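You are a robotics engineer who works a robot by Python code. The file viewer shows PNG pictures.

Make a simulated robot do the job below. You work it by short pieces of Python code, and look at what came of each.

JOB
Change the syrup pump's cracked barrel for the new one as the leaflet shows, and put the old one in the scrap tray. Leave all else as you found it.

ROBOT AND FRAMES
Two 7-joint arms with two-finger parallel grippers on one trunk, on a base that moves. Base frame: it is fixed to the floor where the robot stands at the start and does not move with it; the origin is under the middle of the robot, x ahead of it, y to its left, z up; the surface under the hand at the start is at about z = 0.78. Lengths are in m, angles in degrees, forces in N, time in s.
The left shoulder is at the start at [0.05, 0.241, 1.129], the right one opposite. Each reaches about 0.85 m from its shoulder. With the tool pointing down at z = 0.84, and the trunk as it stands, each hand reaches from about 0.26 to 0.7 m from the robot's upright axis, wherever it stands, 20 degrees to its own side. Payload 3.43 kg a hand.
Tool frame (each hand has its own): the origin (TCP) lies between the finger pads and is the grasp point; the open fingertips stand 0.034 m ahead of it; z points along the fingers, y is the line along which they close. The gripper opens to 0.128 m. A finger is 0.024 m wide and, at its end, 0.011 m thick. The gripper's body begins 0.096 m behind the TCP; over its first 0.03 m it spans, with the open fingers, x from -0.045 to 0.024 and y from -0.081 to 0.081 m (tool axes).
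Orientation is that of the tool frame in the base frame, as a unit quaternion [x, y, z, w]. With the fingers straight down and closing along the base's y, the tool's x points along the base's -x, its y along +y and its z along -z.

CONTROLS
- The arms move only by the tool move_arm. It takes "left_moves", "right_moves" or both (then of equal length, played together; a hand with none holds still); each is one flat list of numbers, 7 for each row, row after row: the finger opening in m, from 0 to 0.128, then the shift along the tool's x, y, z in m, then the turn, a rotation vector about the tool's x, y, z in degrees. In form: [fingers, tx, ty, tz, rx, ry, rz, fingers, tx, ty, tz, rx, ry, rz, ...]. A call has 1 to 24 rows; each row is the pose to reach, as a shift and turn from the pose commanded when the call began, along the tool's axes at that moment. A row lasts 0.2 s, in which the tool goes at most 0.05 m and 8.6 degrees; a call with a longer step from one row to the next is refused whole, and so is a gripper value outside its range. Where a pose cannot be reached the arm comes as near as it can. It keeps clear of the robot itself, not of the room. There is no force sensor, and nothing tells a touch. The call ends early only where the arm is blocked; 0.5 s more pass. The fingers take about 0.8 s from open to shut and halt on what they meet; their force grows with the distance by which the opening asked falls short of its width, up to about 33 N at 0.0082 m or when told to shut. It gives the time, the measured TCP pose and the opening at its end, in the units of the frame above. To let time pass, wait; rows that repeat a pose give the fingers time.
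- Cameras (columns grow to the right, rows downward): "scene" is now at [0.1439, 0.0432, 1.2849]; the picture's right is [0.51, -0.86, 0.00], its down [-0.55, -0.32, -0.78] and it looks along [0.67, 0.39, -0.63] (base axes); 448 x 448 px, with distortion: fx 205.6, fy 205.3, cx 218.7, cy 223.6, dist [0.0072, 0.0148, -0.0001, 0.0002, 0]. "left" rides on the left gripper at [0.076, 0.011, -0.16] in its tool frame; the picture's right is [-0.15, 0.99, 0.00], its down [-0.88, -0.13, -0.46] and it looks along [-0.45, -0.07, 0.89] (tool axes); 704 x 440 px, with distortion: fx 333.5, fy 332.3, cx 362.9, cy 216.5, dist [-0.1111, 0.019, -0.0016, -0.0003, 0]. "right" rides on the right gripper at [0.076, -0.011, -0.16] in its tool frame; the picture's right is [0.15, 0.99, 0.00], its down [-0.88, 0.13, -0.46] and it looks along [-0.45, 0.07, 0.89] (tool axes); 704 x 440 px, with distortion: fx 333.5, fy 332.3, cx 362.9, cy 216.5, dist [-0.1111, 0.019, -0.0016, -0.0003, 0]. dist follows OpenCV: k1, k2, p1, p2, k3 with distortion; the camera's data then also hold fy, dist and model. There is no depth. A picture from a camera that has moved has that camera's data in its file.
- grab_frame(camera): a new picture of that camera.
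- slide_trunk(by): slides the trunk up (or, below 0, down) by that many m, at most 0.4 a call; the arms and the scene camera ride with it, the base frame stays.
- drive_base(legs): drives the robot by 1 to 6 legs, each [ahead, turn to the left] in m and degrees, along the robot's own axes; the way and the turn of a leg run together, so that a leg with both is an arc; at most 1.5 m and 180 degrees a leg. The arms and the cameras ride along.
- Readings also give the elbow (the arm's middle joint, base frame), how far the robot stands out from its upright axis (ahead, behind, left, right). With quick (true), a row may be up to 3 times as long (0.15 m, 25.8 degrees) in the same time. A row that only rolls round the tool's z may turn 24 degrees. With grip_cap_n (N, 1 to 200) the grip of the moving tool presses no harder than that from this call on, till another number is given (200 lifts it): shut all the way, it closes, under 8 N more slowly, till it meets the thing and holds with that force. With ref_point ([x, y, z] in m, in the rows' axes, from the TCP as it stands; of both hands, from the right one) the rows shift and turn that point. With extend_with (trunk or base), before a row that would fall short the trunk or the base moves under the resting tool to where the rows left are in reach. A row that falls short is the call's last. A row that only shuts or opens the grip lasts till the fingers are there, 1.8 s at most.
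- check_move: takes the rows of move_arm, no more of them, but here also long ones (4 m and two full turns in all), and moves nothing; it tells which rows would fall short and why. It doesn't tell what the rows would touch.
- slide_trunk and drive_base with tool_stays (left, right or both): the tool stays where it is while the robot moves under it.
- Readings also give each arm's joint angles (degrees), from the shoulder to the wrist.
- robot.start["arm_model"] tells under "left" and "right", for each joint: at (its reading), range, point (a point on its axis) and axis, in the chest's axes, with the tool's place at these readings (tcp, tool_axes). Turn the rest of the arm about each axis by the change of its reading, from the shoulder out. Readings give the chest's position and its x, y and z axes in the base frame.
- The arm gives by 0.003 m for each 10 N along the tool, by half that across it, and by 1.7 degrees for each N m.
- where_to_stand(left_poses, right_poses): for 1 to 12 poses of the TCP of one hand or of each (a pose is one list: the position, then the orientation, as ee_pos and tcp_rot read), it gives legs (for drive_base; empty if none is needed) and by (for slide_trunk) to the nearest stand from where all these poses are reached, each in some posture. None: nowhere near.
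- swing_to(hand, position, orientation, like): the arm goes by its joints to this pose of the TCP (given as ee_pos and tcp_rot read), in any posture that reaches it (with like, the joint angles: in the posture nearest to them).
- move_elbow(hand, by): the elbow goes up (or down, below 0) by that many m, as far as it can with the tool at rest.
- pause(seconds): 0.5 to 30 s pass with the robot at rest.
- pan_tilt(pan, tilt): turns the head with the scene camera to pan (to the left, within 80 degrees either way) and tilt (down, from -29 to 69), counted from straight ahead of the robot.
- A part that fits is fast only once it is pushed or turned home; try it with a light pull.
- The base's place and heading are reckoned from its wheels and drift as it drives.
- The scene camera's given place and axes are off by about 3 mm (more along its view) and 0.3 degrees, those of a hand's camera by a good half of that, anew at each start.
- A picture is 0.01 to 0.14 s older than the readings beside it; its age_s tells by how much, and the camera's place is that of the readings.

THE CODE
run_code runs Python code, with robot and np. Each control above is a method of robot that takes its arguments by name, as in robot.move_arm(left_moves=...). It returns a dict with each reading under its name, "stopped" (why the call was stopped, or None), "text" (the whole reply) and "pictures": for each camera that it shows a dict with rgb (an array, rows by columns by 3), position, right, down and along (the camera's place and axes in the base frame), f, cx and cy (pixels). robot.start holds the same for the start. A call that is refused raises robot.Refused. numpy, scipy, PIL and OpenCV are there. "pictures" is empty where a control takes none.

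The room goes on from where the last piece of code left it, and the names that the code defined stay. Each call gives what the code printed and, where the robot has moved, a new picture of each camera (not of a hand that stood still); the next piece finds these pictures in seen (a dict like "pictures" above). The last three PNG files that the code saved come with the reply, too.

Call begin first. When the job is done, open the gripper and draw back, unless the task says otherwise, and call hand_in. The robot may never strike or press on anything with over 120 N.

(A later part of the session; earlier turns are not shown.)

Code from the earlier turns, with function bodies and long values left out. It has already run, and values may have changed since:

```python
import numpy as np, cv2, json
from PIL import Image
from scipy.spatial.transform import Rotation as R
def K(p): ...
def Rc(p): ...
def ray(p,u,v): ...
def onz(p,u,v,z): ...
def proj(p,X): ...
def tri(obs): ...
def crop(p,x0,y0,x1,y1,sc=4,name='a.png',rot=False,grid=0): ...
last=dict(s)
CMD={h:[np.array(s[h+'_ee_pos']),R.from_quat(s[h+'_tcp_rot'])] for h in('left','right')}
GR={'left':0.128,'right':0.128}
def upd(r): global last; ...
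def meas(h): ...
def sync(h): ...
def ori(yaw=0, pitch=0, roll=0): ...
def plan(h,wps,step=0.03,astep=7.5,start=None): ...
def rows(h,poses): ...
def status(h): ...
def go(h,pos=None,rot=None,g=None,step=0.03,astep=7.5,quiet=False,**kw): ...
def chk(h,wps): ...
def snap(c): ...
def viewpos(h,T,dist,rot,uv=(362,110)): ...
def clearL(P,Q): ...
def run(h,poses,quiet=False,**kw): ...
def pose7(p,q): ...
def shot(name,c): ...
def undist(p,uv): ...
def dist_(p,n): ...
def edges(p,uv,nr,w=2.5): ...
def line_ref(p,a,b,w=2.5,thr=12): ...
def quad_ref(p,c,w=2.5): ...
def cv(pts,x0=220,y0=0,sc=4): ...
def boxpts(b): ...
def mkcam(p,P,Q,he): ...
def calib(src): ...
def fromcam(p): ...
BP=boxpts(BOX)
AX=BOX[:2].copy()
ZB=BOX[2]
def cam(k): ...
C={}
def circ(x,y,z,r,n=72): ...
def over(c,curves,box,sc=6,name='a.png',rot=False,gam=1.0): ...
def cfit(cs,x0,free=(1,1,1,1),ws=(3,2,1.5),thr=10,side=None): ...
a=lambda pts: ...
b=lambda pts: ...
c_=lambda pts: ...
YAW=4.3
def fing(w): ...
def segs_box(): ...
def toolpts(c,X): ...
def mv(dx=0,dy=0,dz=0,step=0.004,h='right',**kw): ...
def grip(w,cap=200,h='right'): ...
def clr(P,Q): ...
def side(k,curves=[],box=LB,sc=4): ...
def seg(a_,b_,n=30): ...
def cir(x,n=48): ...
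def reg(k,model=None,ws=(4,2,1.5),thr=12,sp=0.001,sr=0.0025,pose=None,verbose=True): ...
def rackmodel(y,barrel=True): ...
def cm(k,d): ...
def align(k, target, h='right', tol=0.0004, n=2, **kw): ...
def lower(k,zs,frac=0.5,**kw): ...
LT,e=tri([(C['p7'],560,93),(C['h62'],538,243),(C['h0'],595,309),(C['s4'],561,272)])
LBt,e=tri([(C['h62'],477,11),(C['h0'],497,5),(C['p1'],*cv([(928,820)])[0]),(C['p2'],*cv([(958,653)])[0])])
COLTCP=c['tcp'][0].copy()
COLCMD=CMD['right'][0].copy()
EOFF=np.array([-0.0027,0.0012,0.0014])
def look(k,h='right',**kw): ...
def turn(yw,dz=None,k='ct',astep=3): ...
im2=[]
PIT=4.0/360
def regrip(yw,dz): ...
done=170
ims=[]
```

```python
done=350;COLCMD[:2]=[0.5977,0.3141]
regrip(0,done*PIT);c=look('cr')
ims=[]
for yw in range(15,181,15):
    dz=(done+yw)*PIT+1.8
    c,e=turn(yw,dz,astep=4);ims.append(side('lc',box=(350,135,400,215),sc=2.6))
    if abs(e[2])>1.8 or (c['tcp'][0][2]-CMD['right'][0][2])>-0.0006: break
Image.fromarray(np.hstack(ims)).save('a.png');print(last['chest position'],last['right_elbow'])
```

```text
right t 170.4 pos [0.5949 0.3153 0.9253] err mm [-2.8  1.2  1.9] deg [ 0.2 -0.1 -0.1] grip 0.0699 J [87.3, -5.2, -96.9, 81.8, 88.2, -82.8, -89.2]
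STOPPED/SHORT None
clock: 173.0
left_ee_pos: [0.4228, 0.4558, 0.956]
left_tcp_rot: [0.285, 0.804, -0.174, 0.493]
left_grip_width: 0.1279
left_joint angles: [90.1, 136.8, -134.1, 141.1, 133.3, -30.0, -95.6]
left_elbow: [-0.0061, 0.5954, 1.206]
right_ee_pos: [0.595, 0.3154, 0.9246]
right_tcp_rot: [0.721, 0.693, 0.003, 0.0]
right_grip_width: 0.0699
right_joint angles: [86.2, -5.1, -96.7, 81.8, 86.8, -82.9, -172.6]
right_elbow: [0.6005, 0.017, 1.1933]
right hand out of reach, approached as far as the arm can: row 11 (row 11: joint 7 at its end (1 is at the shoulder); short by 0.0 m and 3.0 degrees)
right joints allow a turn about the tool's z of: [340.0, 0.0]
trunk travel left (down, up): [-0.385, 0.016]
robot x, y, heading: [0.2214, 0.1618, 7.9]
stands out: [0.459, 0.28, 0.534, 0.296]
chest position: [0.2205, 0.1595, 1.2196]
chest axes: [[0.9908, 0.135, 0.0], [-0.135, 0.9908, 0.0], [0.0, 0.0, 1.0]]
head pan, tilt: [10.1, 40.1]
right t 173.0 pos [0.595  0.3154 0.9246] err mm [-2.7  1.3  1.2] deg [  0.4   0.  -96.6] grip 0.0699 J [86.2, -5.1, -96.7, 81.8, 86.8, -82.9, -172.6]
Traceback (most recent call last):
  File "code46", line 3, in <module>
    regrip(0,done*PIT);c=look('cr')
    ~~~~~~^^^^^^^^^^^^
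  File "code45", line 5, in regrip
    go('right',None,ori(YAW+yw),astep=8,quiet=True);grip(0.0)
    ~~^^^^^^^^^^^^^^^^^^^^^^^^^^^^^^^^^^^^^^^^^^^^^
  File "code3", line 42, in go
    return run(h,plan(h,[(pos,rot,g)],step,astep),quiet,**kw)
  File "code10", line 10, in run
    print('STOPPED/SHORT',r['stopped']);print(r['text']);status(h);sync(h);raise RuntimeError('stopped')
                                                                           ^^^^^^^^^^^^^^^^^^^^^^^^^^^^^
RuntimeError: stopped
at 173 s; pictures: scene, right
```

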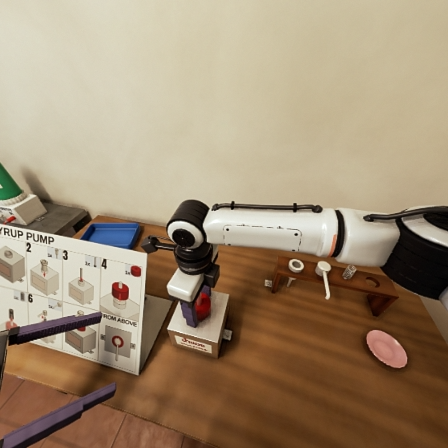

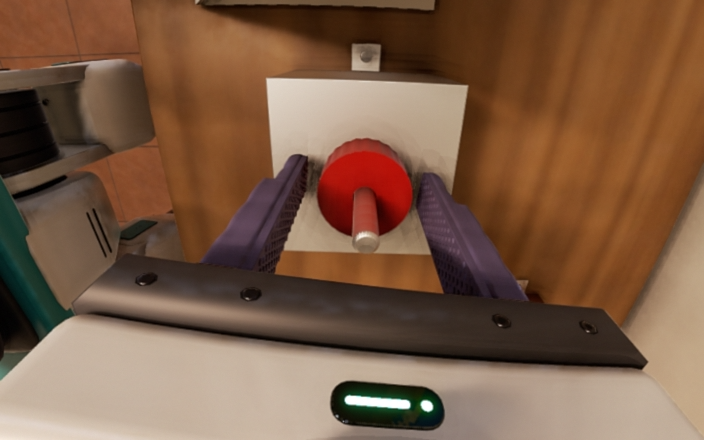

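```python
Pm,Qm=meas('right');CMD['right']=[Pm-EOFF,Qm];GR['right']=0.07
c=look('rs');CMD['right']=[c['tcp'][0].copy(),c['tcp'][1]]
def yawto(y0,y1,P=None,astep=8):
    n=int(np.ceil(abs(y1-y0)/60));return run('right',plan('right',[(P,ori(YAW+y0+(y1-y0)*(i+1)/n)) for i in range(n)],astep=astep),quiet=True)
P=COLCMD+[0,0,done*PIT/1000]
yawto(263,180,P);c=look('rs');status('right')
yawto(180,90,P);c=look('rs');status('right')
yawto(90,0,P);c=look('rs');status('right')
edge=np.linspace(LBt,LT,30);over(c,[edge,BP],(250,0,704,300),2.5,'a.png')
```

```text
reg rs tcp [0.5969 0.3144 0.9237] -cmd mm [-0.8  0.2  0.5] deg [ 0.1   0.04 -0.05]
reg rs tcp [0.5983 0.3144 0.9233] -cmd mm [ 0.6  0.3 -0.1] deg [ 0.01  0.07 -0.18]
right t 175.8 pos [0.5954 0.3149 0.9246] err mm [-2.3  0.8  1.2] deg [-0.2  0.2 -0.4] grip 0.0699 J [88.1, -5.6, -98.2, 80.9, 89.5, -82.0, -89.5]
reg rs tcp [0.5984 0.3144 0.9238] -cmd mm [0.7 0.3 0.4] deg [-0.06  0.01  0.01]
right t 178.5 pos [0.5954 0.3153 0.9249] err mm [-2.3  1.2  1.5] deg [-0.4  0.1 -0.3] grip 0.0699 J [86.1, -5.7, -97.6, 80.5, 87.5, -82.5, 0.3]
reg rs tcp [0.5986 0.3145 0.9232] -cmd mm [ 0.9  0.4 -0.1] deg [ 0.03  0.12 -0.21]
right t 181.2 pos [0.5954 0.3159 0.9239] err mm [-2.3  1.8  0.5] deg [-0.1  0.2 -0.5] grip 0.0699 J [83.6, -5.4, -95.5, 80.2, 84.8, -84.2, 90.1]
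at 181 s; pictures: scene, right, a.png
```

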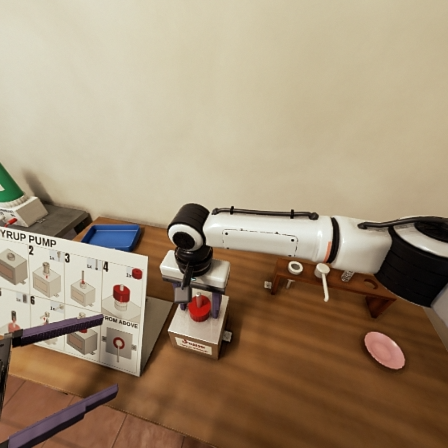

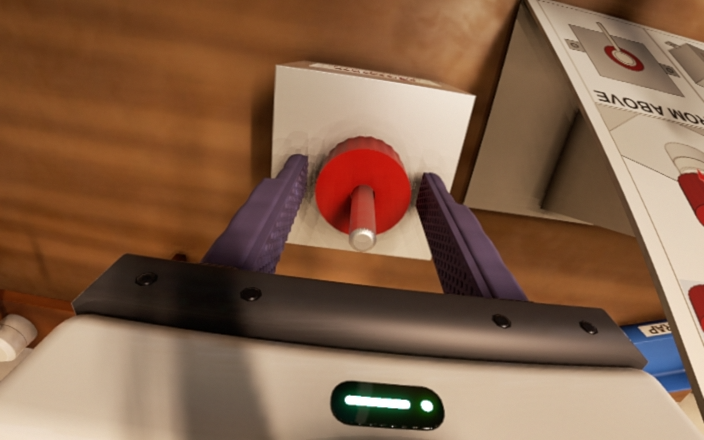

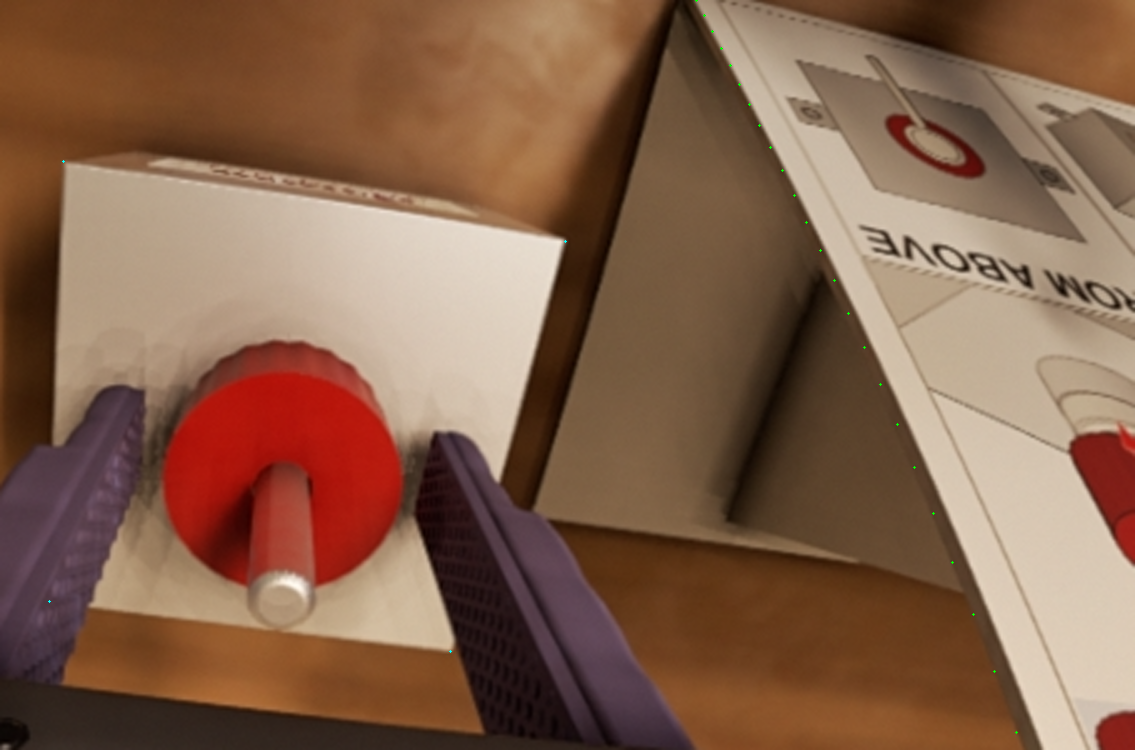

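```python
CMD['right']=[CMD['right'][0]+np.array([0.0006,0.0003,0]),R.from_euler('z',-0.12,degrees=True)*CMD['right'][1]]
go('right',COLCMD+[0,0,done*PIT/1000],ori(YAW),quiet=True);grip(0.0);c=look('cr')
def unscrew(step=15,ymax=180):
    ims=[];free=False
    for yw in range(step,ymax+1,step):
        dz=(done+yw)*PIT+1.8
        c,e=turn(yw,dz,astep=4);ims.append(side('lc',box=(350,135,400,215),sc=2.6))
        if abs(e[2])>1.8 or (c['tcp'][0][2]-CMD['right'][0][2])>-0.0006: free=True;break
    Image.fromarray(np.hstack(ims)).save('a.png');return yw,free
yw,free=unscrew();print(yw,free)
```

```text
right t 183.2 pos [0.5963 0.3138 0.9254] err mm [-1.4 -0.3  2. ] deg [-0.2  0.2 -0.2] grip 0.0525 J [83.6, -5.3, -95.5, 80.6, 84.7, -84.2, 90.1]
reg cr tcp [0.5977 0.3139 0.9232] -cmd mm [ 0.  -0.2 -0.2] deg [ 0.02  0.13 -0.13]
yaw 15 rise 4.0 lag mm [-0.  -0.2 -1.8] deg [ 0.03  0.09 -0.23] grip 0.0525 J7 75.4
yaw 30 rise 4.2 lag mm [ 0.2 -0.3 -1.8] deg [ 0.05  0.13 -0.25] grip 0.0525 J7 60.4
yaw 45 rise 4.2 lag mm [ 0.2 -0.2 -1.9] deg [ 0.02  0.07 -0.23] grip 0.0525 J7 45.5
yaw 60 rise 4.4 lag mm [ 0.2 -0.3 -1.9] deg [ 0.    0.04 -0.22] grip 0.0525 J7 30.5
yaw 75 rise 4.6 lag mm [ 0.1 -0.3 -1.9] deg [-0.05  0.03 -0.22] grip 0.0525 J7 15.6
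yaw 90 rise 4.9 lag mm [ 0.2 -0.3 -1.8] deg [-0.05  0.02 -0.15] grip 0.0525 J7 0.6
yaw 105 rise 5.2 lag mm [ 0.4 -0.2 -1.6] deg [-0.03  0.01 -0.09] grip 0.0525 J7 -14.5
yaw 120 rise 5.3 lag mm [ 0.5  0.  -1.7] deg [-0.06  0.04 -0.15] grip 0.0525 J7 -29.3
yaw 135 rise 5.3 lag mm [ 0.5  0.1 -1.8] deg [-0.04  0.04 -0.21] grip 0.0525 J7 -44.2
yaw 150 rise 5.3 lag mm [ 0.6  0.2 -2.1] deg [-0.02  0.06 -0.32] grip 0.0525 J7 -59.2
yaw 165 rise 5.3 lag mm [ 0.4  0.2 -2.2] deg [-0.04  0.05 -0.22] grip 0.0525 J7 -74.2
yaw 180 rise 5.5 lag mm [ 0.3  0.5 -2.2] deg [-0.    0.06 -0.11] grip 0.0525 J7 -89.5
180 False
at 196 s; pictures: scene, right, a.png
```

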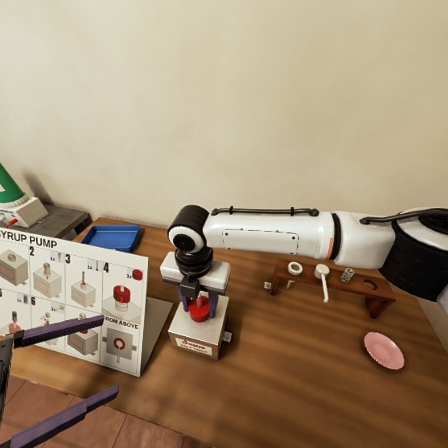

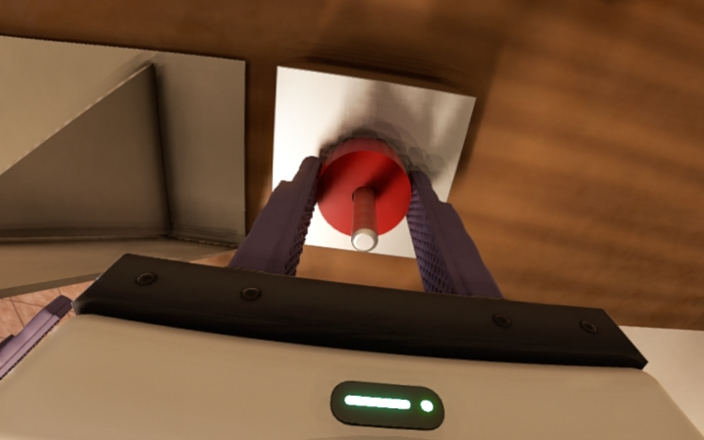

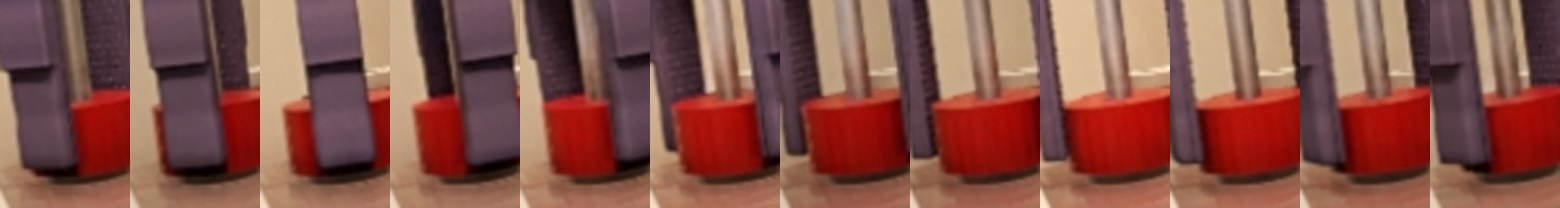

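```python
def regrip(y0,y1,dz):
    go('right',COLCMD+[0,0,dz/1000],step=0.002,quiet=True);grip(0.07)
    yawto(y0,y1);grip(0.0)
done=530;regrip(180,0,done*PIT);c=look('cr')
yw,free=unscrew();print(yw,free)
```

```text
right t 197.4 pos [0.5952 0.3148 0.9266] err mm [-2.5  0.7  1.2] deg [ 0.  -0.1 -0.1] grip 0.07 J [85.9, -5.5, -98.2, 80.9, 87.0, -81.7, -89.6]
right t 204.1 pos [0.5971 0.3143 0.927 ] err mm [-0.6  0.2  1.6] deg [-0.1  0.1 -0.2] grip 0.0531 J [83.3, -5.3, -94.9, 80.6, 84.3, -84.9, 90.1]
reg cr tcp [0.5982 0.3138 0.9256] -cmd mm [ 0.5 -0.3  0.2] deg [ 0.01  0.09 -0.13]
yaw 15 rise 6.4 lag mm [ 0.5 -0.1 -1.4] deg [ 0.01  0.08 -0.19] grip 0.0531 J7 75.5
yaw 30 rise 6.5 lag mm [ 0.6 -0.  -1.4] deg [ 0.03  0.11 -0.13] grip 0.0531 J7 60.4
yaw 45 rise 6.6 lag mm [ 0.6  0.1 -1.5] deg [ 0.01  0.08 -0.12] grip 0.0531 J7 45.4
yaw 60 rise 6.8 lag mm [ 0.5  0.1 -1.5] deg [ 0.    0.03 -0.11] grip 0.0531 J7 30.5
yaw 75 rise 6.9 lag mm [ 0.4  0.2 -1.5] deg [-0.02  0.02 -0.13] grip 0.0531 J7 15.6
yaw 90 rise 7.3 lag mm [ 0.3  0.2 -1.4] deg [-0.    0.02 -0.06] grip 0.0531 J7 0.7
yaw 105 rise 7.5 lag mm [ 0.3  0.2 -1.3] deg [ 0.04 -0.02  0.11] grip 0.0531 J7 -14.5
yaw 120 rise 7.5 lag mm [ 0.3  0.4 -1.4] deg [-0.04  0.04 -0.24] grip 0.0531 J7 -28.9
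yaw 135 rise 7.8 lag mm [ 0.2  0.4 -1.4] deg [-0.02  0.06 -0.28] grip 0.0531 J7 -44.0
yaw 150 rise 7.7 lag mm [ 0.2  0.4 -1.6] deg [-0.03  0.07 -0.26] grip 0.0531 J7 -59.0
yaw 165 rise 7.8 lag mm [ 0.1  0.4 -1.6] deg [-0.04  0.05 -0.26] grip 0.0531 J7 -74.1
yaw 180 rise 7.8 lag mm [-0.3  0.4 -1.8] deg [-0.03  0.02 -0.25] grip 0.0531 J7 -89.1
180 False
at 217 s; pictures: scene, a.png
```

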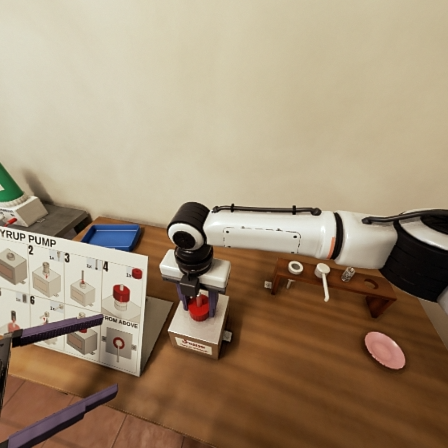

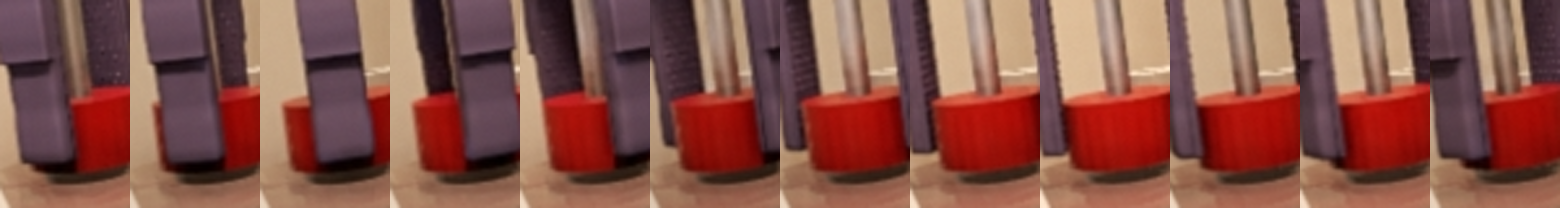

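```python
mv(dz=2.5,step=0.001,quiet=True);c=look('cp');print('rise',(c['tcp'][0][2]-COLTCP[2])*1000)
Image.fromarray(side('lc',box=(335,125,415,225),sc=8)).save('a.png')
```

```text
reg cp tcp [0.5975 0.3145 0.9274] -cmd mm [-0.2  0.4 -4.3] deg [-0.03  0.04 -0.21]
rise 7.857334314215203
at 218 s; pictures: scene, a.png
```

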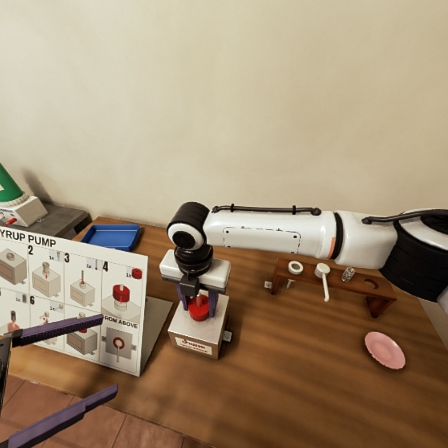

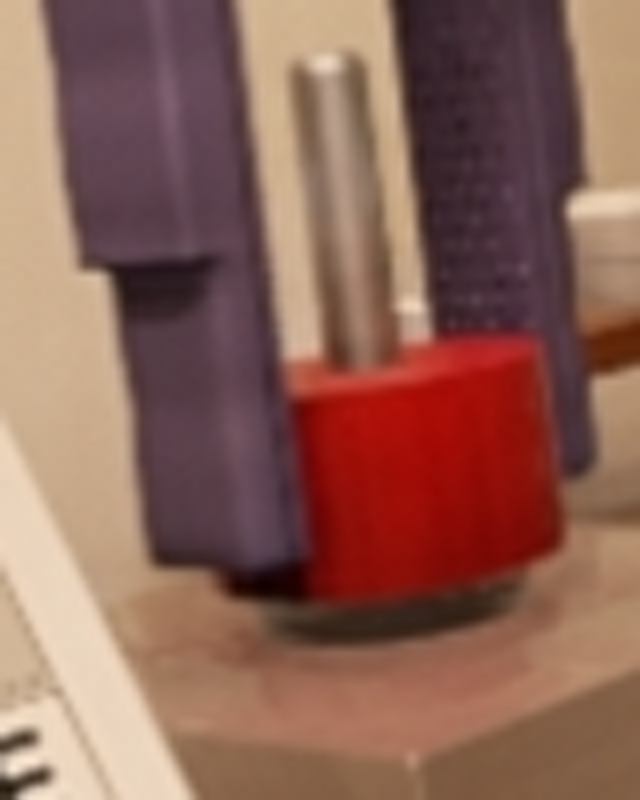

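```python
done=710;regrip(180,0,done*PIT);c=look('cr')
yw,free=unscrew();print(yw,free)
```

```text
right t 219.4 pos [0.5966 0.3171 0.9295] err mm [-1.1  3.   2.1] deg [-0.1  0.1  0.1] grip 0.0701 J [85.8, -5.5, -97.0, 80.5, 87.1, -82.9, -90.1]
right t 226.1 pos [0.5954 0.315  0.9286] err mm [-2.3  0.9  1.2] deg [-0.5 -0.  -0.3] grip 0.0531 J [85.2, -5.4, -95.0, 81.0, 85.9, -85.2, 90.4]
reg cr tcp [0.5983 0.3137 0.928 ] -cmd mm [ 0.6 -0.4  0.6] deg [-0.01  0.03 -0.1 ]
yaw 15 rise 8.7 lag mm [ 0.6 -0.2 -1.1] deg [ 0.01 -0.   -0.2 ] grip 0.0531 J7 75.7
yaw 30 rise 8.8 lag mm [ 0.7 -0.  -1.2] deg [ 0.01  0.01 -0.28] grip 0.0531 J7 60.8
yaw 45 rise 8.9 lag mm [ 0.7  0.1 -1.2] deg [ 0.    0.01 -0.15] grip 0.0531 J7 45.7
yaw 60 rise 9.2 lag mm [ 0.6  0.1 -1.1] deg [-0.01 -0.01  0.01] grip 0.0531 J7 30.5
yaw 75 rise 9.4 lag mm [ 0.5  0.2 -1. ] deg [-0.04 -0.01  0.07] grip 0.0531 J7 15.4
yaw 90 rise 9.7 lag mm [ 0.3  0.3 -1. ] deg [-0.04 -0.02 -0.05] grip 0.0531 J7 0.9
yaw 105 rise 10.0 lag mm [ 0.3  0.3 -0.8] deg [-0.01 -0.02 -0.04] grip 0.0531 J7 -14.2
yaw 120 rise 10.0 lag mm [ 0.3  0.5 -1. ] deg [-0.03  0.03 -0.17] grip 0.053 J7 -29.0
yaw 135 rise 10.1 lag mm [ 0.1  0.5 -1. ] deg [-0.01  0.06 -0.08] grip 0.053 J7 -44.3
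yaw 150 rise 10.3 lag mm [ 0.1  0.5 -1.1] deg [-0.01  0.07 -0.04] grip 0.0527 J7 -59.3
yaw 165 rise 10.4 lag mm [-0.   0.5 -1.1] deg [-0.01  0.08 -0.06] grip 0.053 J7 -74.5
yaw 180 rise 10.3 lag mm [-0.2  0.4 -1.3] deg [-0.    0.1  -0.11] grip 0.0531 J7 -89.6
180 False
at 240 s; pictures: scene, a.png
```

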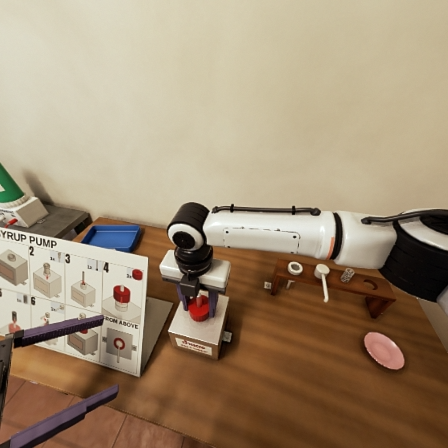

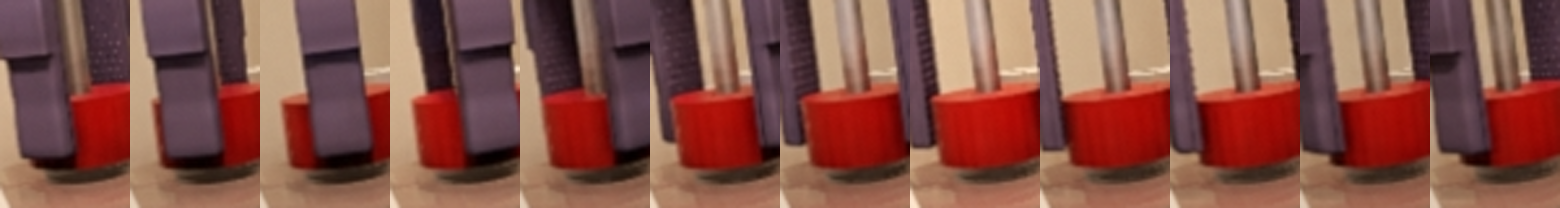

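```python
def testpull():
    z0=C['ct']['tcp'][0][2];mv(dz=2.5,step=0.001,quiet=True);c=look('cp');d=(c['tcp'][0][2]-z0)*1000;print('moved',d);return d>1.2
fr=testpull()
if not fr:
    done=890;regrip(180,0,done*PIT);c=look('cr')
    yw,free=unscrew();print(yw,free)
    fr=testpull()
Image.fromarray(side('lc',box=(335,125,415,225),sc=8)).save('b.png')
```

```text
reg cp tcp [0.5974 0.3145 0.9299] -cmd mm [-0.3  0.4 -3.8] deg [ 0.01  0.1  -0.03]
moved 0.019459605192229112
right t 243.1 pos [0.5956 0.3155 0.9308] err mm [-2.1  1.4  1.4] deg [-0.  -0.   0.2] grip 0.0697 J [85.4, -5.3, -96.8, 81.1, 86.5, -83.0, -89.7]
right t 250.1 pos [0.596  0.3155 0.9308] err mm [-1.7  1.4  1.4] deg [-0.2  0.3 -0.2] grip 0.0528 J [81.5, -5.1, -92.4, 80.6, 82.2, -87.1, 89.8]
reg cr tcp [0.5981 0.3139 0.9302] -cmd mm [ 0.4 -0.2  0.8] deg [-0.    0.1  -0.13]
yaw 15 rise 11.1 lag mm [ 0.3 -0.2 -0.7] deg [ 0.02  0.06 -0.29] grip 0.0528 J7 75.1
yaw 30 rise 11.1 lag mm [ 0.7  0.2 -0.9] deg [-0.29  0.3  -0.56] grip 0.0528 J7 60.3
yaw 45 rise 11.2 lag mm [ 0.4 -0.1 -1. ] deg [ 0.02  0.06 -0.36] grip 0.0528 J7 45.3
yaw 60 rise 11.3 lag mm [ 0.4 -0.  -1. ] deg [ 0.01  0.03 -0.39] grip 0.0528 J7 30.4
yaw 75 rise 11.7 lag mm [ 0.4  0.  -0.8] deg [-0.05  0.03 -0.14] grip 0.0528 J7 15.5
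yaw 90 rise 12.0 lag mm [ 0.3  0.1 -0.6] deg [-0.04 -0.01  0.05] grip 0.0528 J7 0.3
yaw 105 rise 12.3 lag mm [ 0.3  0.2 -0.6] deg [-0.03  0.   -0.16] grip 0.0528 J7 -14.2
105 True
reg cp tcp [0.598  0.3143 0.9318] -cmd mm [ 0.3  0.2 -3.1] deg [-0.02  0.   -0.07]
moved -0.04335378521591604
at 258 s; pictures: scene, right, a.png, b.png
```

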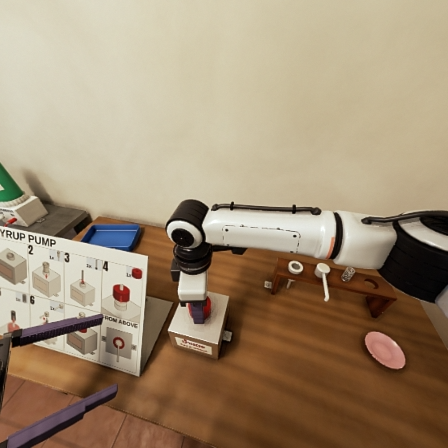

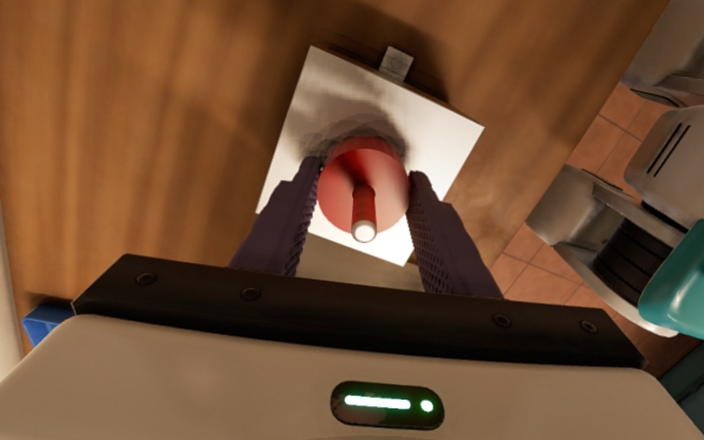

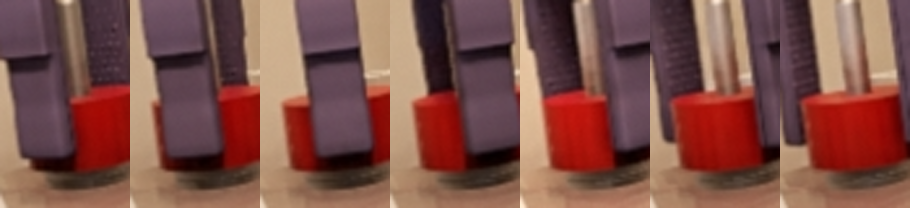

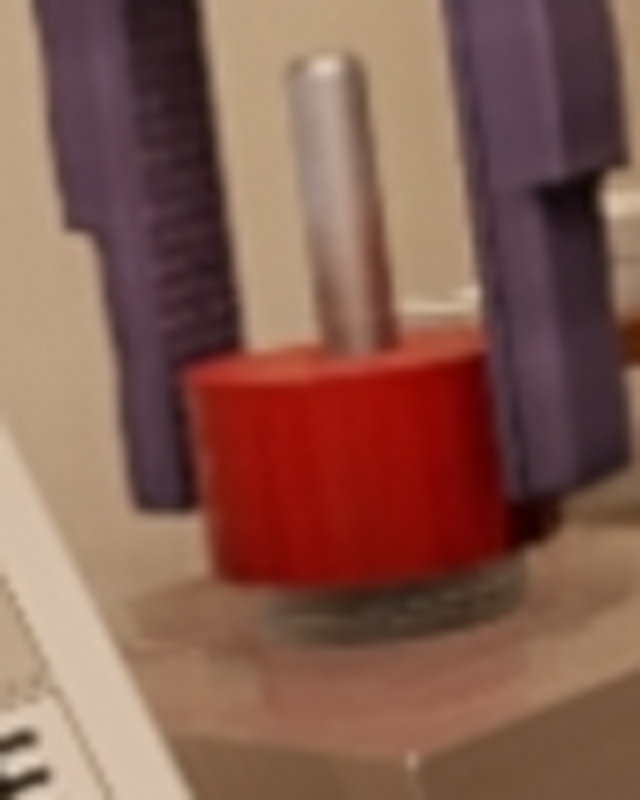

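```python
def colz(k='lc'):
    p=shot(k,'left');c=reg(k,ws=(4,2,1.5),sp=0.003,sr=0.006,pose=C['l0']['tcp'],verbose=False);return c
c=colz();over(c,[circ(*AX,z,0.0266) for z in(0.9091+0.011,0.880+0.011)]+[circ(*AX,ZB,0.022)],(335,125,415,225),8,'b.png',rot=True)
for yw in range(120,181,15):
    c,e=turn(yw,(done+yw)*PIT+3.5,astep=4)
    if (c['tcp'][0][2]-CMD['right'][0][2])>-0.0008: print('free?');break
```

```text
yaw 120 rise 12.3 lag mm [ 0.3  0.3 -2.4] deg [-0.06  0.05 -0.26] grip 0.0528 J7 -29.2
yaw 135 rise 12.3 lag mm [ 0.3  0.4 -2.5] deg [-0.04  0.06 -0.13] grip 0.0528 J7 -44.4
yaw 150 rise 12.6 lag mm [ 0.2  0.4 -2.4] deg [-0.02  0.08 -0.08] grip 0.0528 J7 -59.2
yaw 165 rise 12.7 lag mm [ 0.1  0.4 -2.5] deg [-0.03  0.1  -0.17] grip 0.0528 J7 -74.3
yaw 180 rise 12.7 lag mm [-0.2  0.3 -2.6] deg [-0.01  0.12 -0.14] grip 0.0528 J7 -89.4
at 264 s; pictures: scene, right, b.png
```

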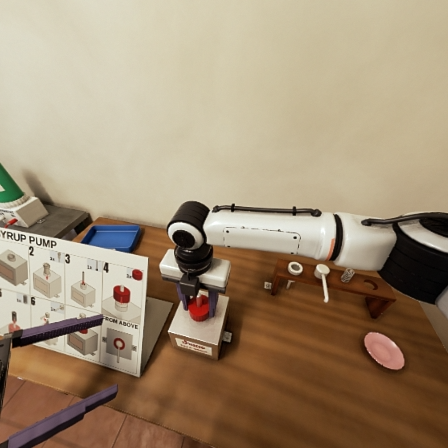

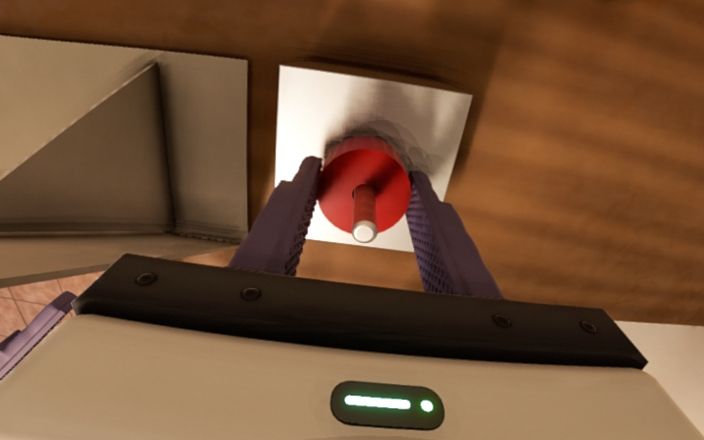

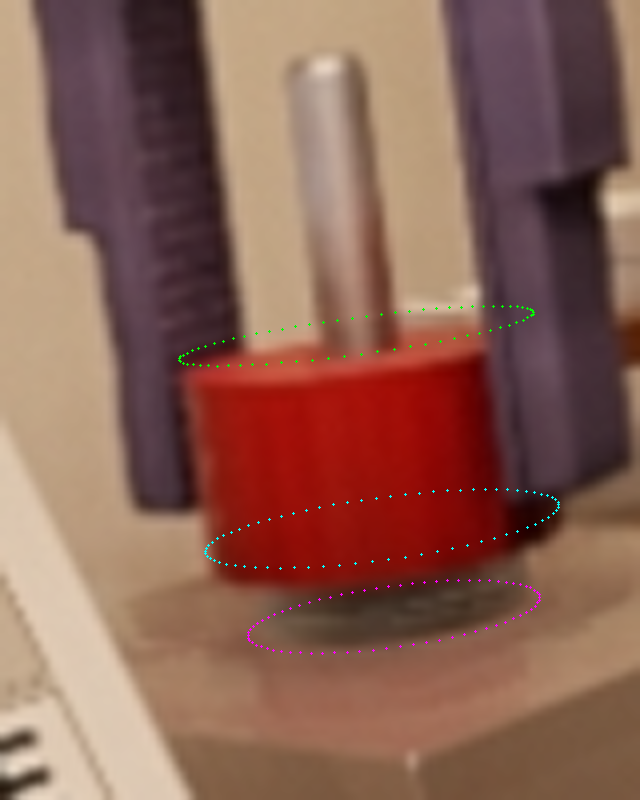

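```python
PIT=3.0/360
def unscrew(step=15,ymax=180):
    free=False;zs=C['cr']['tcp'][0][2]-COLTCP[2]
    for yw in range(step,ymax+1,step):
        dz=zs*1000+yw*PIT+2.5
        c,e=turn(yw,dz,astep=4)
        if abs(e[2])>1.8 or (c['tcp'][0][2]-CMD['right'][0][2])>-0.0011: free=True;break
    return yw,free
done=1070;regrip(180,0,done*PIT);c=look('cr')
yw,free=unscrew();print(yw,free)
c=colz();over(c,[circ(*AX,z+(done+yw)*PIT/1000,0.0266) for z in(0.9091,0.880)],(335,125,415,225),8,'b.png',rot=True);0
```

```text
right t 267.1 pos [0.5949 0.3147 0.9297] err mm [-2.8  0.6  1.3] deg [-0.  -0.  -0.3] grip 0.0701 J [84.2, -5.2, -95.7, 81.0, 85.2, -84.0, -89.6]
right t 273.6 pos [0.595  0.3149 0.9301] err mm [-2.7  0.8  1.7] deg [-0.4  0.3 -0.3] grip 0.053 J [80.2, -5.2, -91.1, 80.5, 80.6, -88.5, 89.7]
reg cr tcp [0.5976 0.3137 0.9295] -cmd mm [-0.1 -0.4  1.1] deg [-0.01  0.1  -0.11]
yaw 15 rise 14.0 lag mm [-0.1 -0.   1.5] deg [ 0.02  0.05 -0.17] grip 0.053 J7 75.1
15 True
at 275 s; pictures: scene, right, b.png
```

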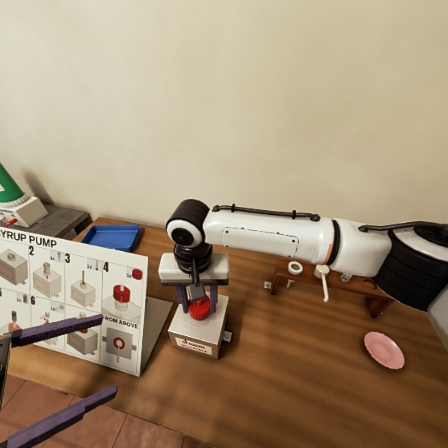

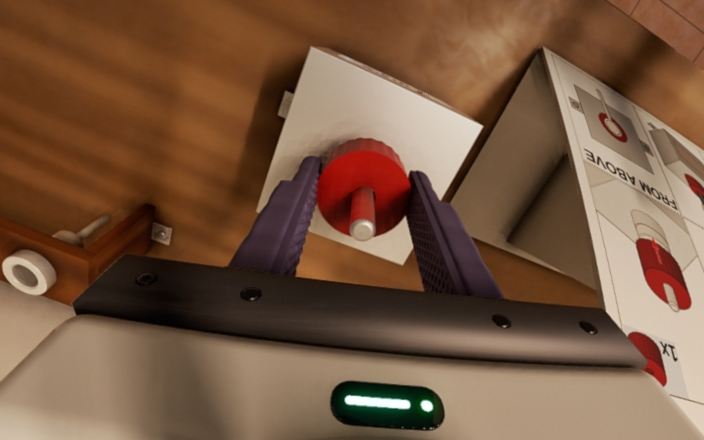

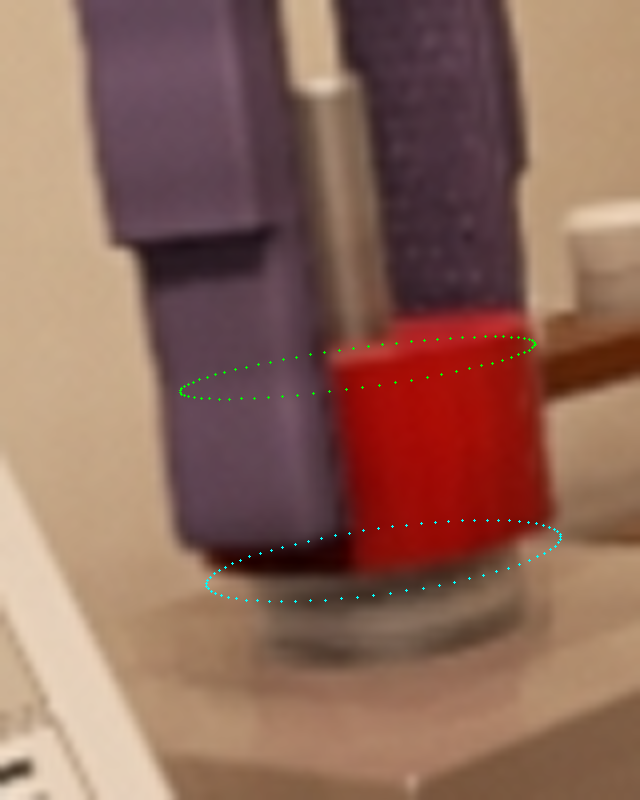

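```python
ims=[]
for d in(15,25,40):
    mv(dz=d,step=0.004,quiet=True);c=look('cl');ims.append(over(colz(),[],(335,125,420,290),5,None,rot=True))
Image.fromarray(np.hstack(ims)).save('a.png');status('right');print(last['chest position'],last['trunk travel left (down, up)'])
```

```text
reg cl tcp [0.5979 0.3136 0.9484] -cmd mm [ 0.2 -0.5  1.3] deg [ 0.    0.05 -0.17]
reg cl tcp [0.5978 0.3137 0.9732] -cmd mm [ 0.1 -0.4  1.1] deg [-0.    0.03 -0.18]
reg cl tcp [0.5977 0.3134 1.0136] -cmd mm [-0.  -0.7  1.6] deg [-0.01  0.02 -0.14]
right t 280.3 pos [0.5954 0.3141 1.0159] err mm [-2.3  0.   3.8] deg [-0.3  0.2 -0.3] grip 0.053 J [88.5, -5.2, -84.7, 81.9, 87.9, -95.4, 75.8]
[0.2218, 0.1607, 1.2313] [-0.404, -0.003]
at 280 s; pictures: scene, right, a.png
```

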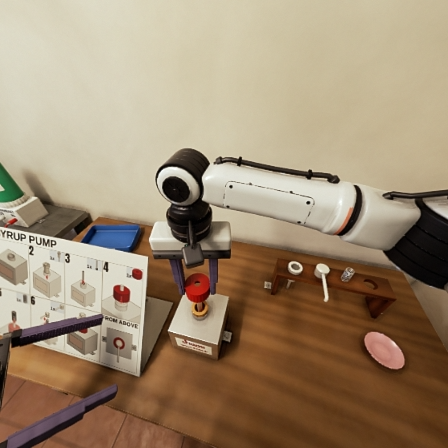

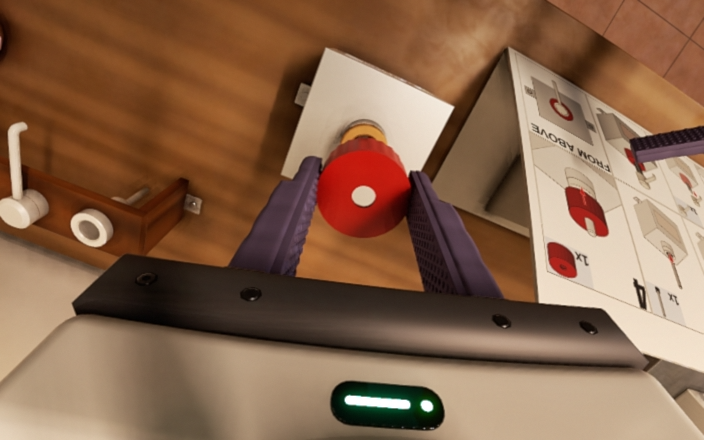

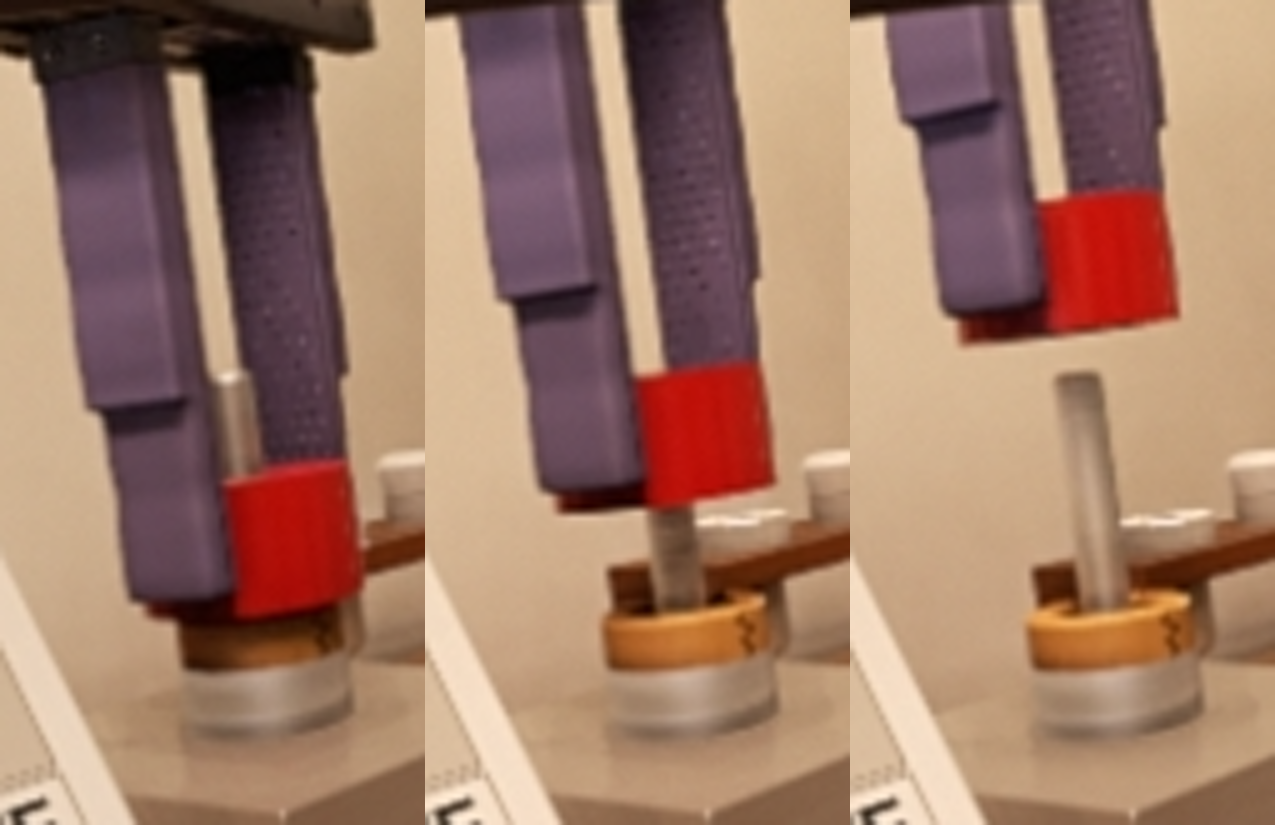

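```python
CS=np.array([0.62,0.12])
r=chk('right',[([*CS,1.02],ori(YAW+15)),([*CS,0.815],ori(YAW+15))])
assert 'every row' in r['text']
run('right',plan('right',[([0.60,0.26,1.025],),([*CS,1.0],),([*CS,0.86],)]))
go('right',[*CS,0.832],step=0.005)
prev=meas('right')[0][2]
for z in(0.826,0.823,0.820,0.817,0.814):
    go('right',[*CS,z],step=0.0015);m=meas('right')[0][2]
    if m-z>0.0052: break
p=shot('cs','right');crop(p,250,80,480,280,5,'a.png')
```

```text
every row is in reach
right t 283.2 pos [0.6168 0.1192 0.8626] err mm [-3.2 -0.8  2.6] deg [-0.2  0.1 -0.3] grip 0.053 J [72.2, 30.2, -94.3, 107.7, 71.2, -82.6, 68.1]
right t 284.8 pos [0.6168 0.1205 0.8354] err mm [-3.2  0.5  3.4] deg [-0.4  0.1 -0.3] grip 0.053 J [70.2, 29.3, -96.8, 105.1, 68.8, -79.4, 67.7]
right t 285.8 pos [0.6176 0.1196 0.83  ] err mm [-2.4 -0.4  4. ] deg [-0.2  0.1 -0.4] grip 0.053 J [69.6, 29.2, -97.0, 104.5, 68.3, -78.9, 67.4]
right t 286.5 pos [0.6164 0.1198 0.8263] err mm [-3.6 -0.2  3.3] deg [-0.2  0.1 -0.4] grip 0.053 J [69.3, 29.1, -97.2, 104.1, 68.0, -78.6, 67.3]
right t 287.2 pos [0.6179 0.1192 0.8232] err mm [-2.1 -0.8  3.2] deg [-0.2  0.1 -0.4] grip 0.053 J [69.0, 28.9, -97.3, 103.8, 67.6, -78.3, 67.2]
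right t 287.8 pos [0.6174 0.1201 0.8195] err mm [-2.6  0.1  2.5] deg [-0.2  0.1 -0.4] grip 0.053 J [68.7, 28.8, -97.5, 103.4, 67.3, -78.0, 67.1]
right t 288.5 pos [0.6174 0.1203 0.8195] err mm [-2.6  0.3  5.5] deg [-0.4  0.1 -0.4] grip 0.053 J [68.6, 28.7, -97.5, 103.3, 67.3, -78.0, 67.0]
at 289 s; pictures: scene, right, a.png
```

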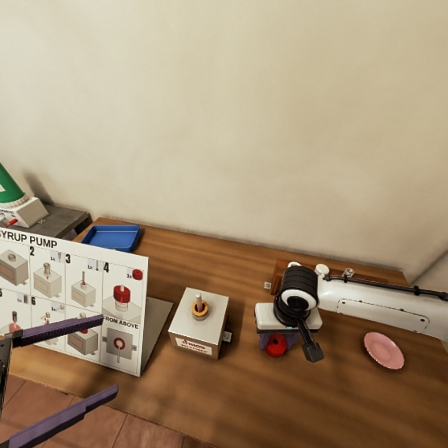

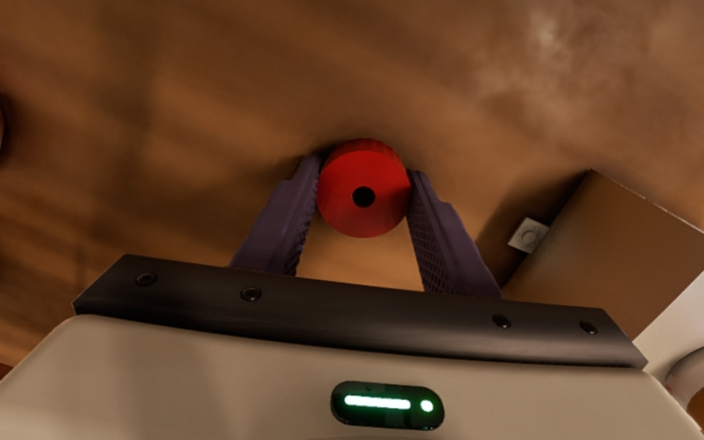

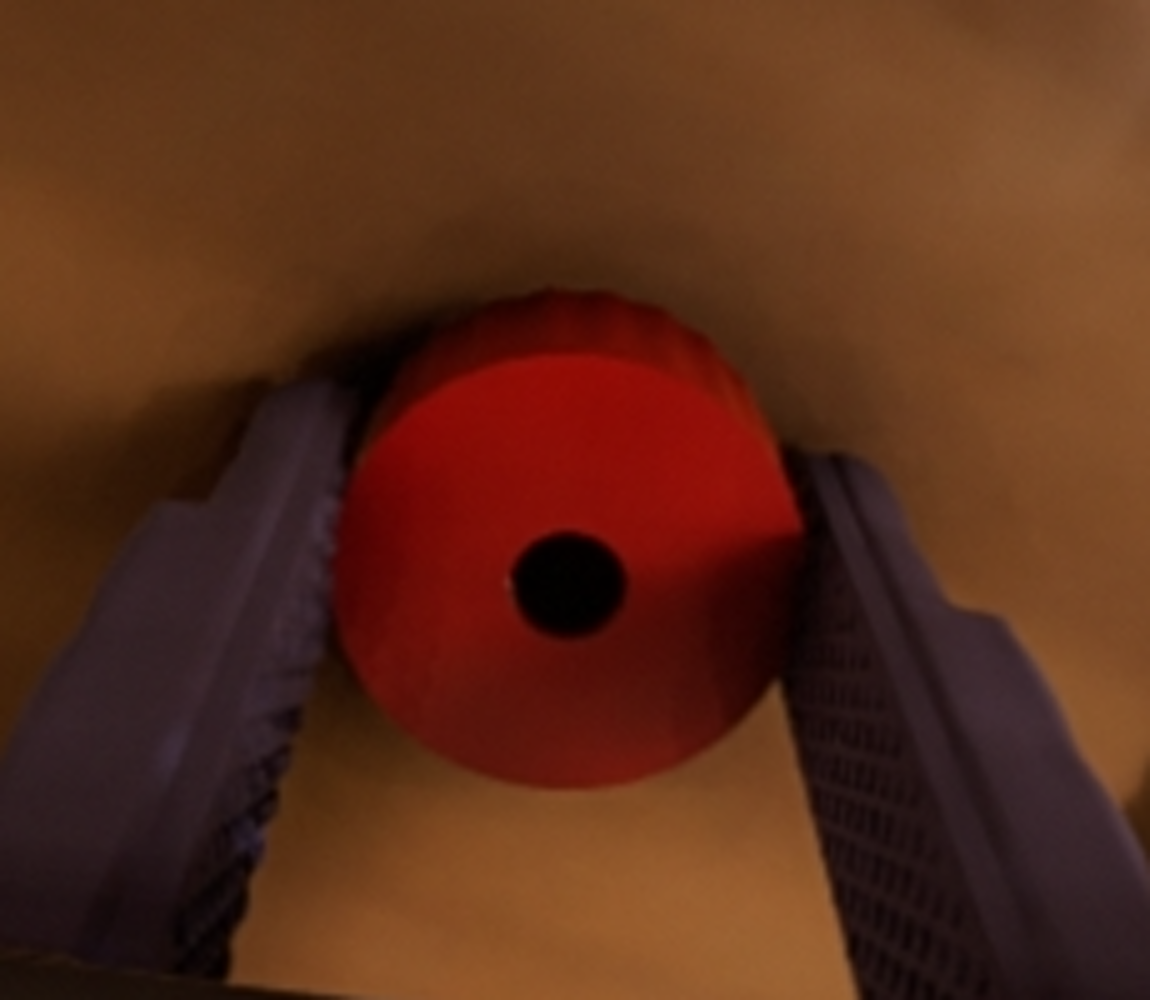

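```python
go('right',[*CS,0.816],step=0.002,quiet=True);grip(0.072)
run('right',plan('right',[([*CS,0.88],)],step=0.015));shot('cs2','right')
run('right',plan('right',[([*CS,1.02],),([*AX,1.025],ori(YAW),0.06)]));c=look('b0')
cl=colz('lb0')
FL=cfit([c],[*AX,0.905,0.0202],free=(1,1,0,1))
cur=[circ(*AX,0.905,0.0202),circ(*AX,0.893,0.0202),circ(*AX,ZB,0.0202),circ(*AX,0.962,0.005,24)]
Image.fromarray(np.hstack([over(c,cur,(320,100,410,200),8,None),over(cl,cur,(335,130,415,230),8,None,rot=True)])).save('a.png')
```

```text
right t 290.0 pos [0.6178 0.1203 0.819 ] err mm [-2.2  0.3  3. ] deg [-0.4  0.1 -0.4] grip 0.0719 J [68.5, 28.7, -97.5, 103.3, 67.2, -78.0, 67.1]
right t 291.4 pos [0.6165 0.1208 0.8836] err mm [-3.5  0.8  3.6] deg [-0.4  0.1 -0.4] grip 0.0719 J [73.9, 30.5, -92.7, 109.1, 73.3, -84.8, 68.6]
right t 294.3 pos [0.5964 0.3159 1.0271] err mm [-1.4  1.7  2.1] deg [-0.6  0.1 -0.3] grip 0.06 J [90.0, -5.6, -84.4, 81.1, 89.3, -96.1, 90.5]
reg b0 tcp [0.5983 0.3148 1.0255] -cmd mm [0.5 0.6 0.5] deg [-0.55  0.11 -0.29]
circle [0.5973 0.3144 0.905  0.0196] n 61 inl 55
at 294 s; pictures: scene, right, a.png
```

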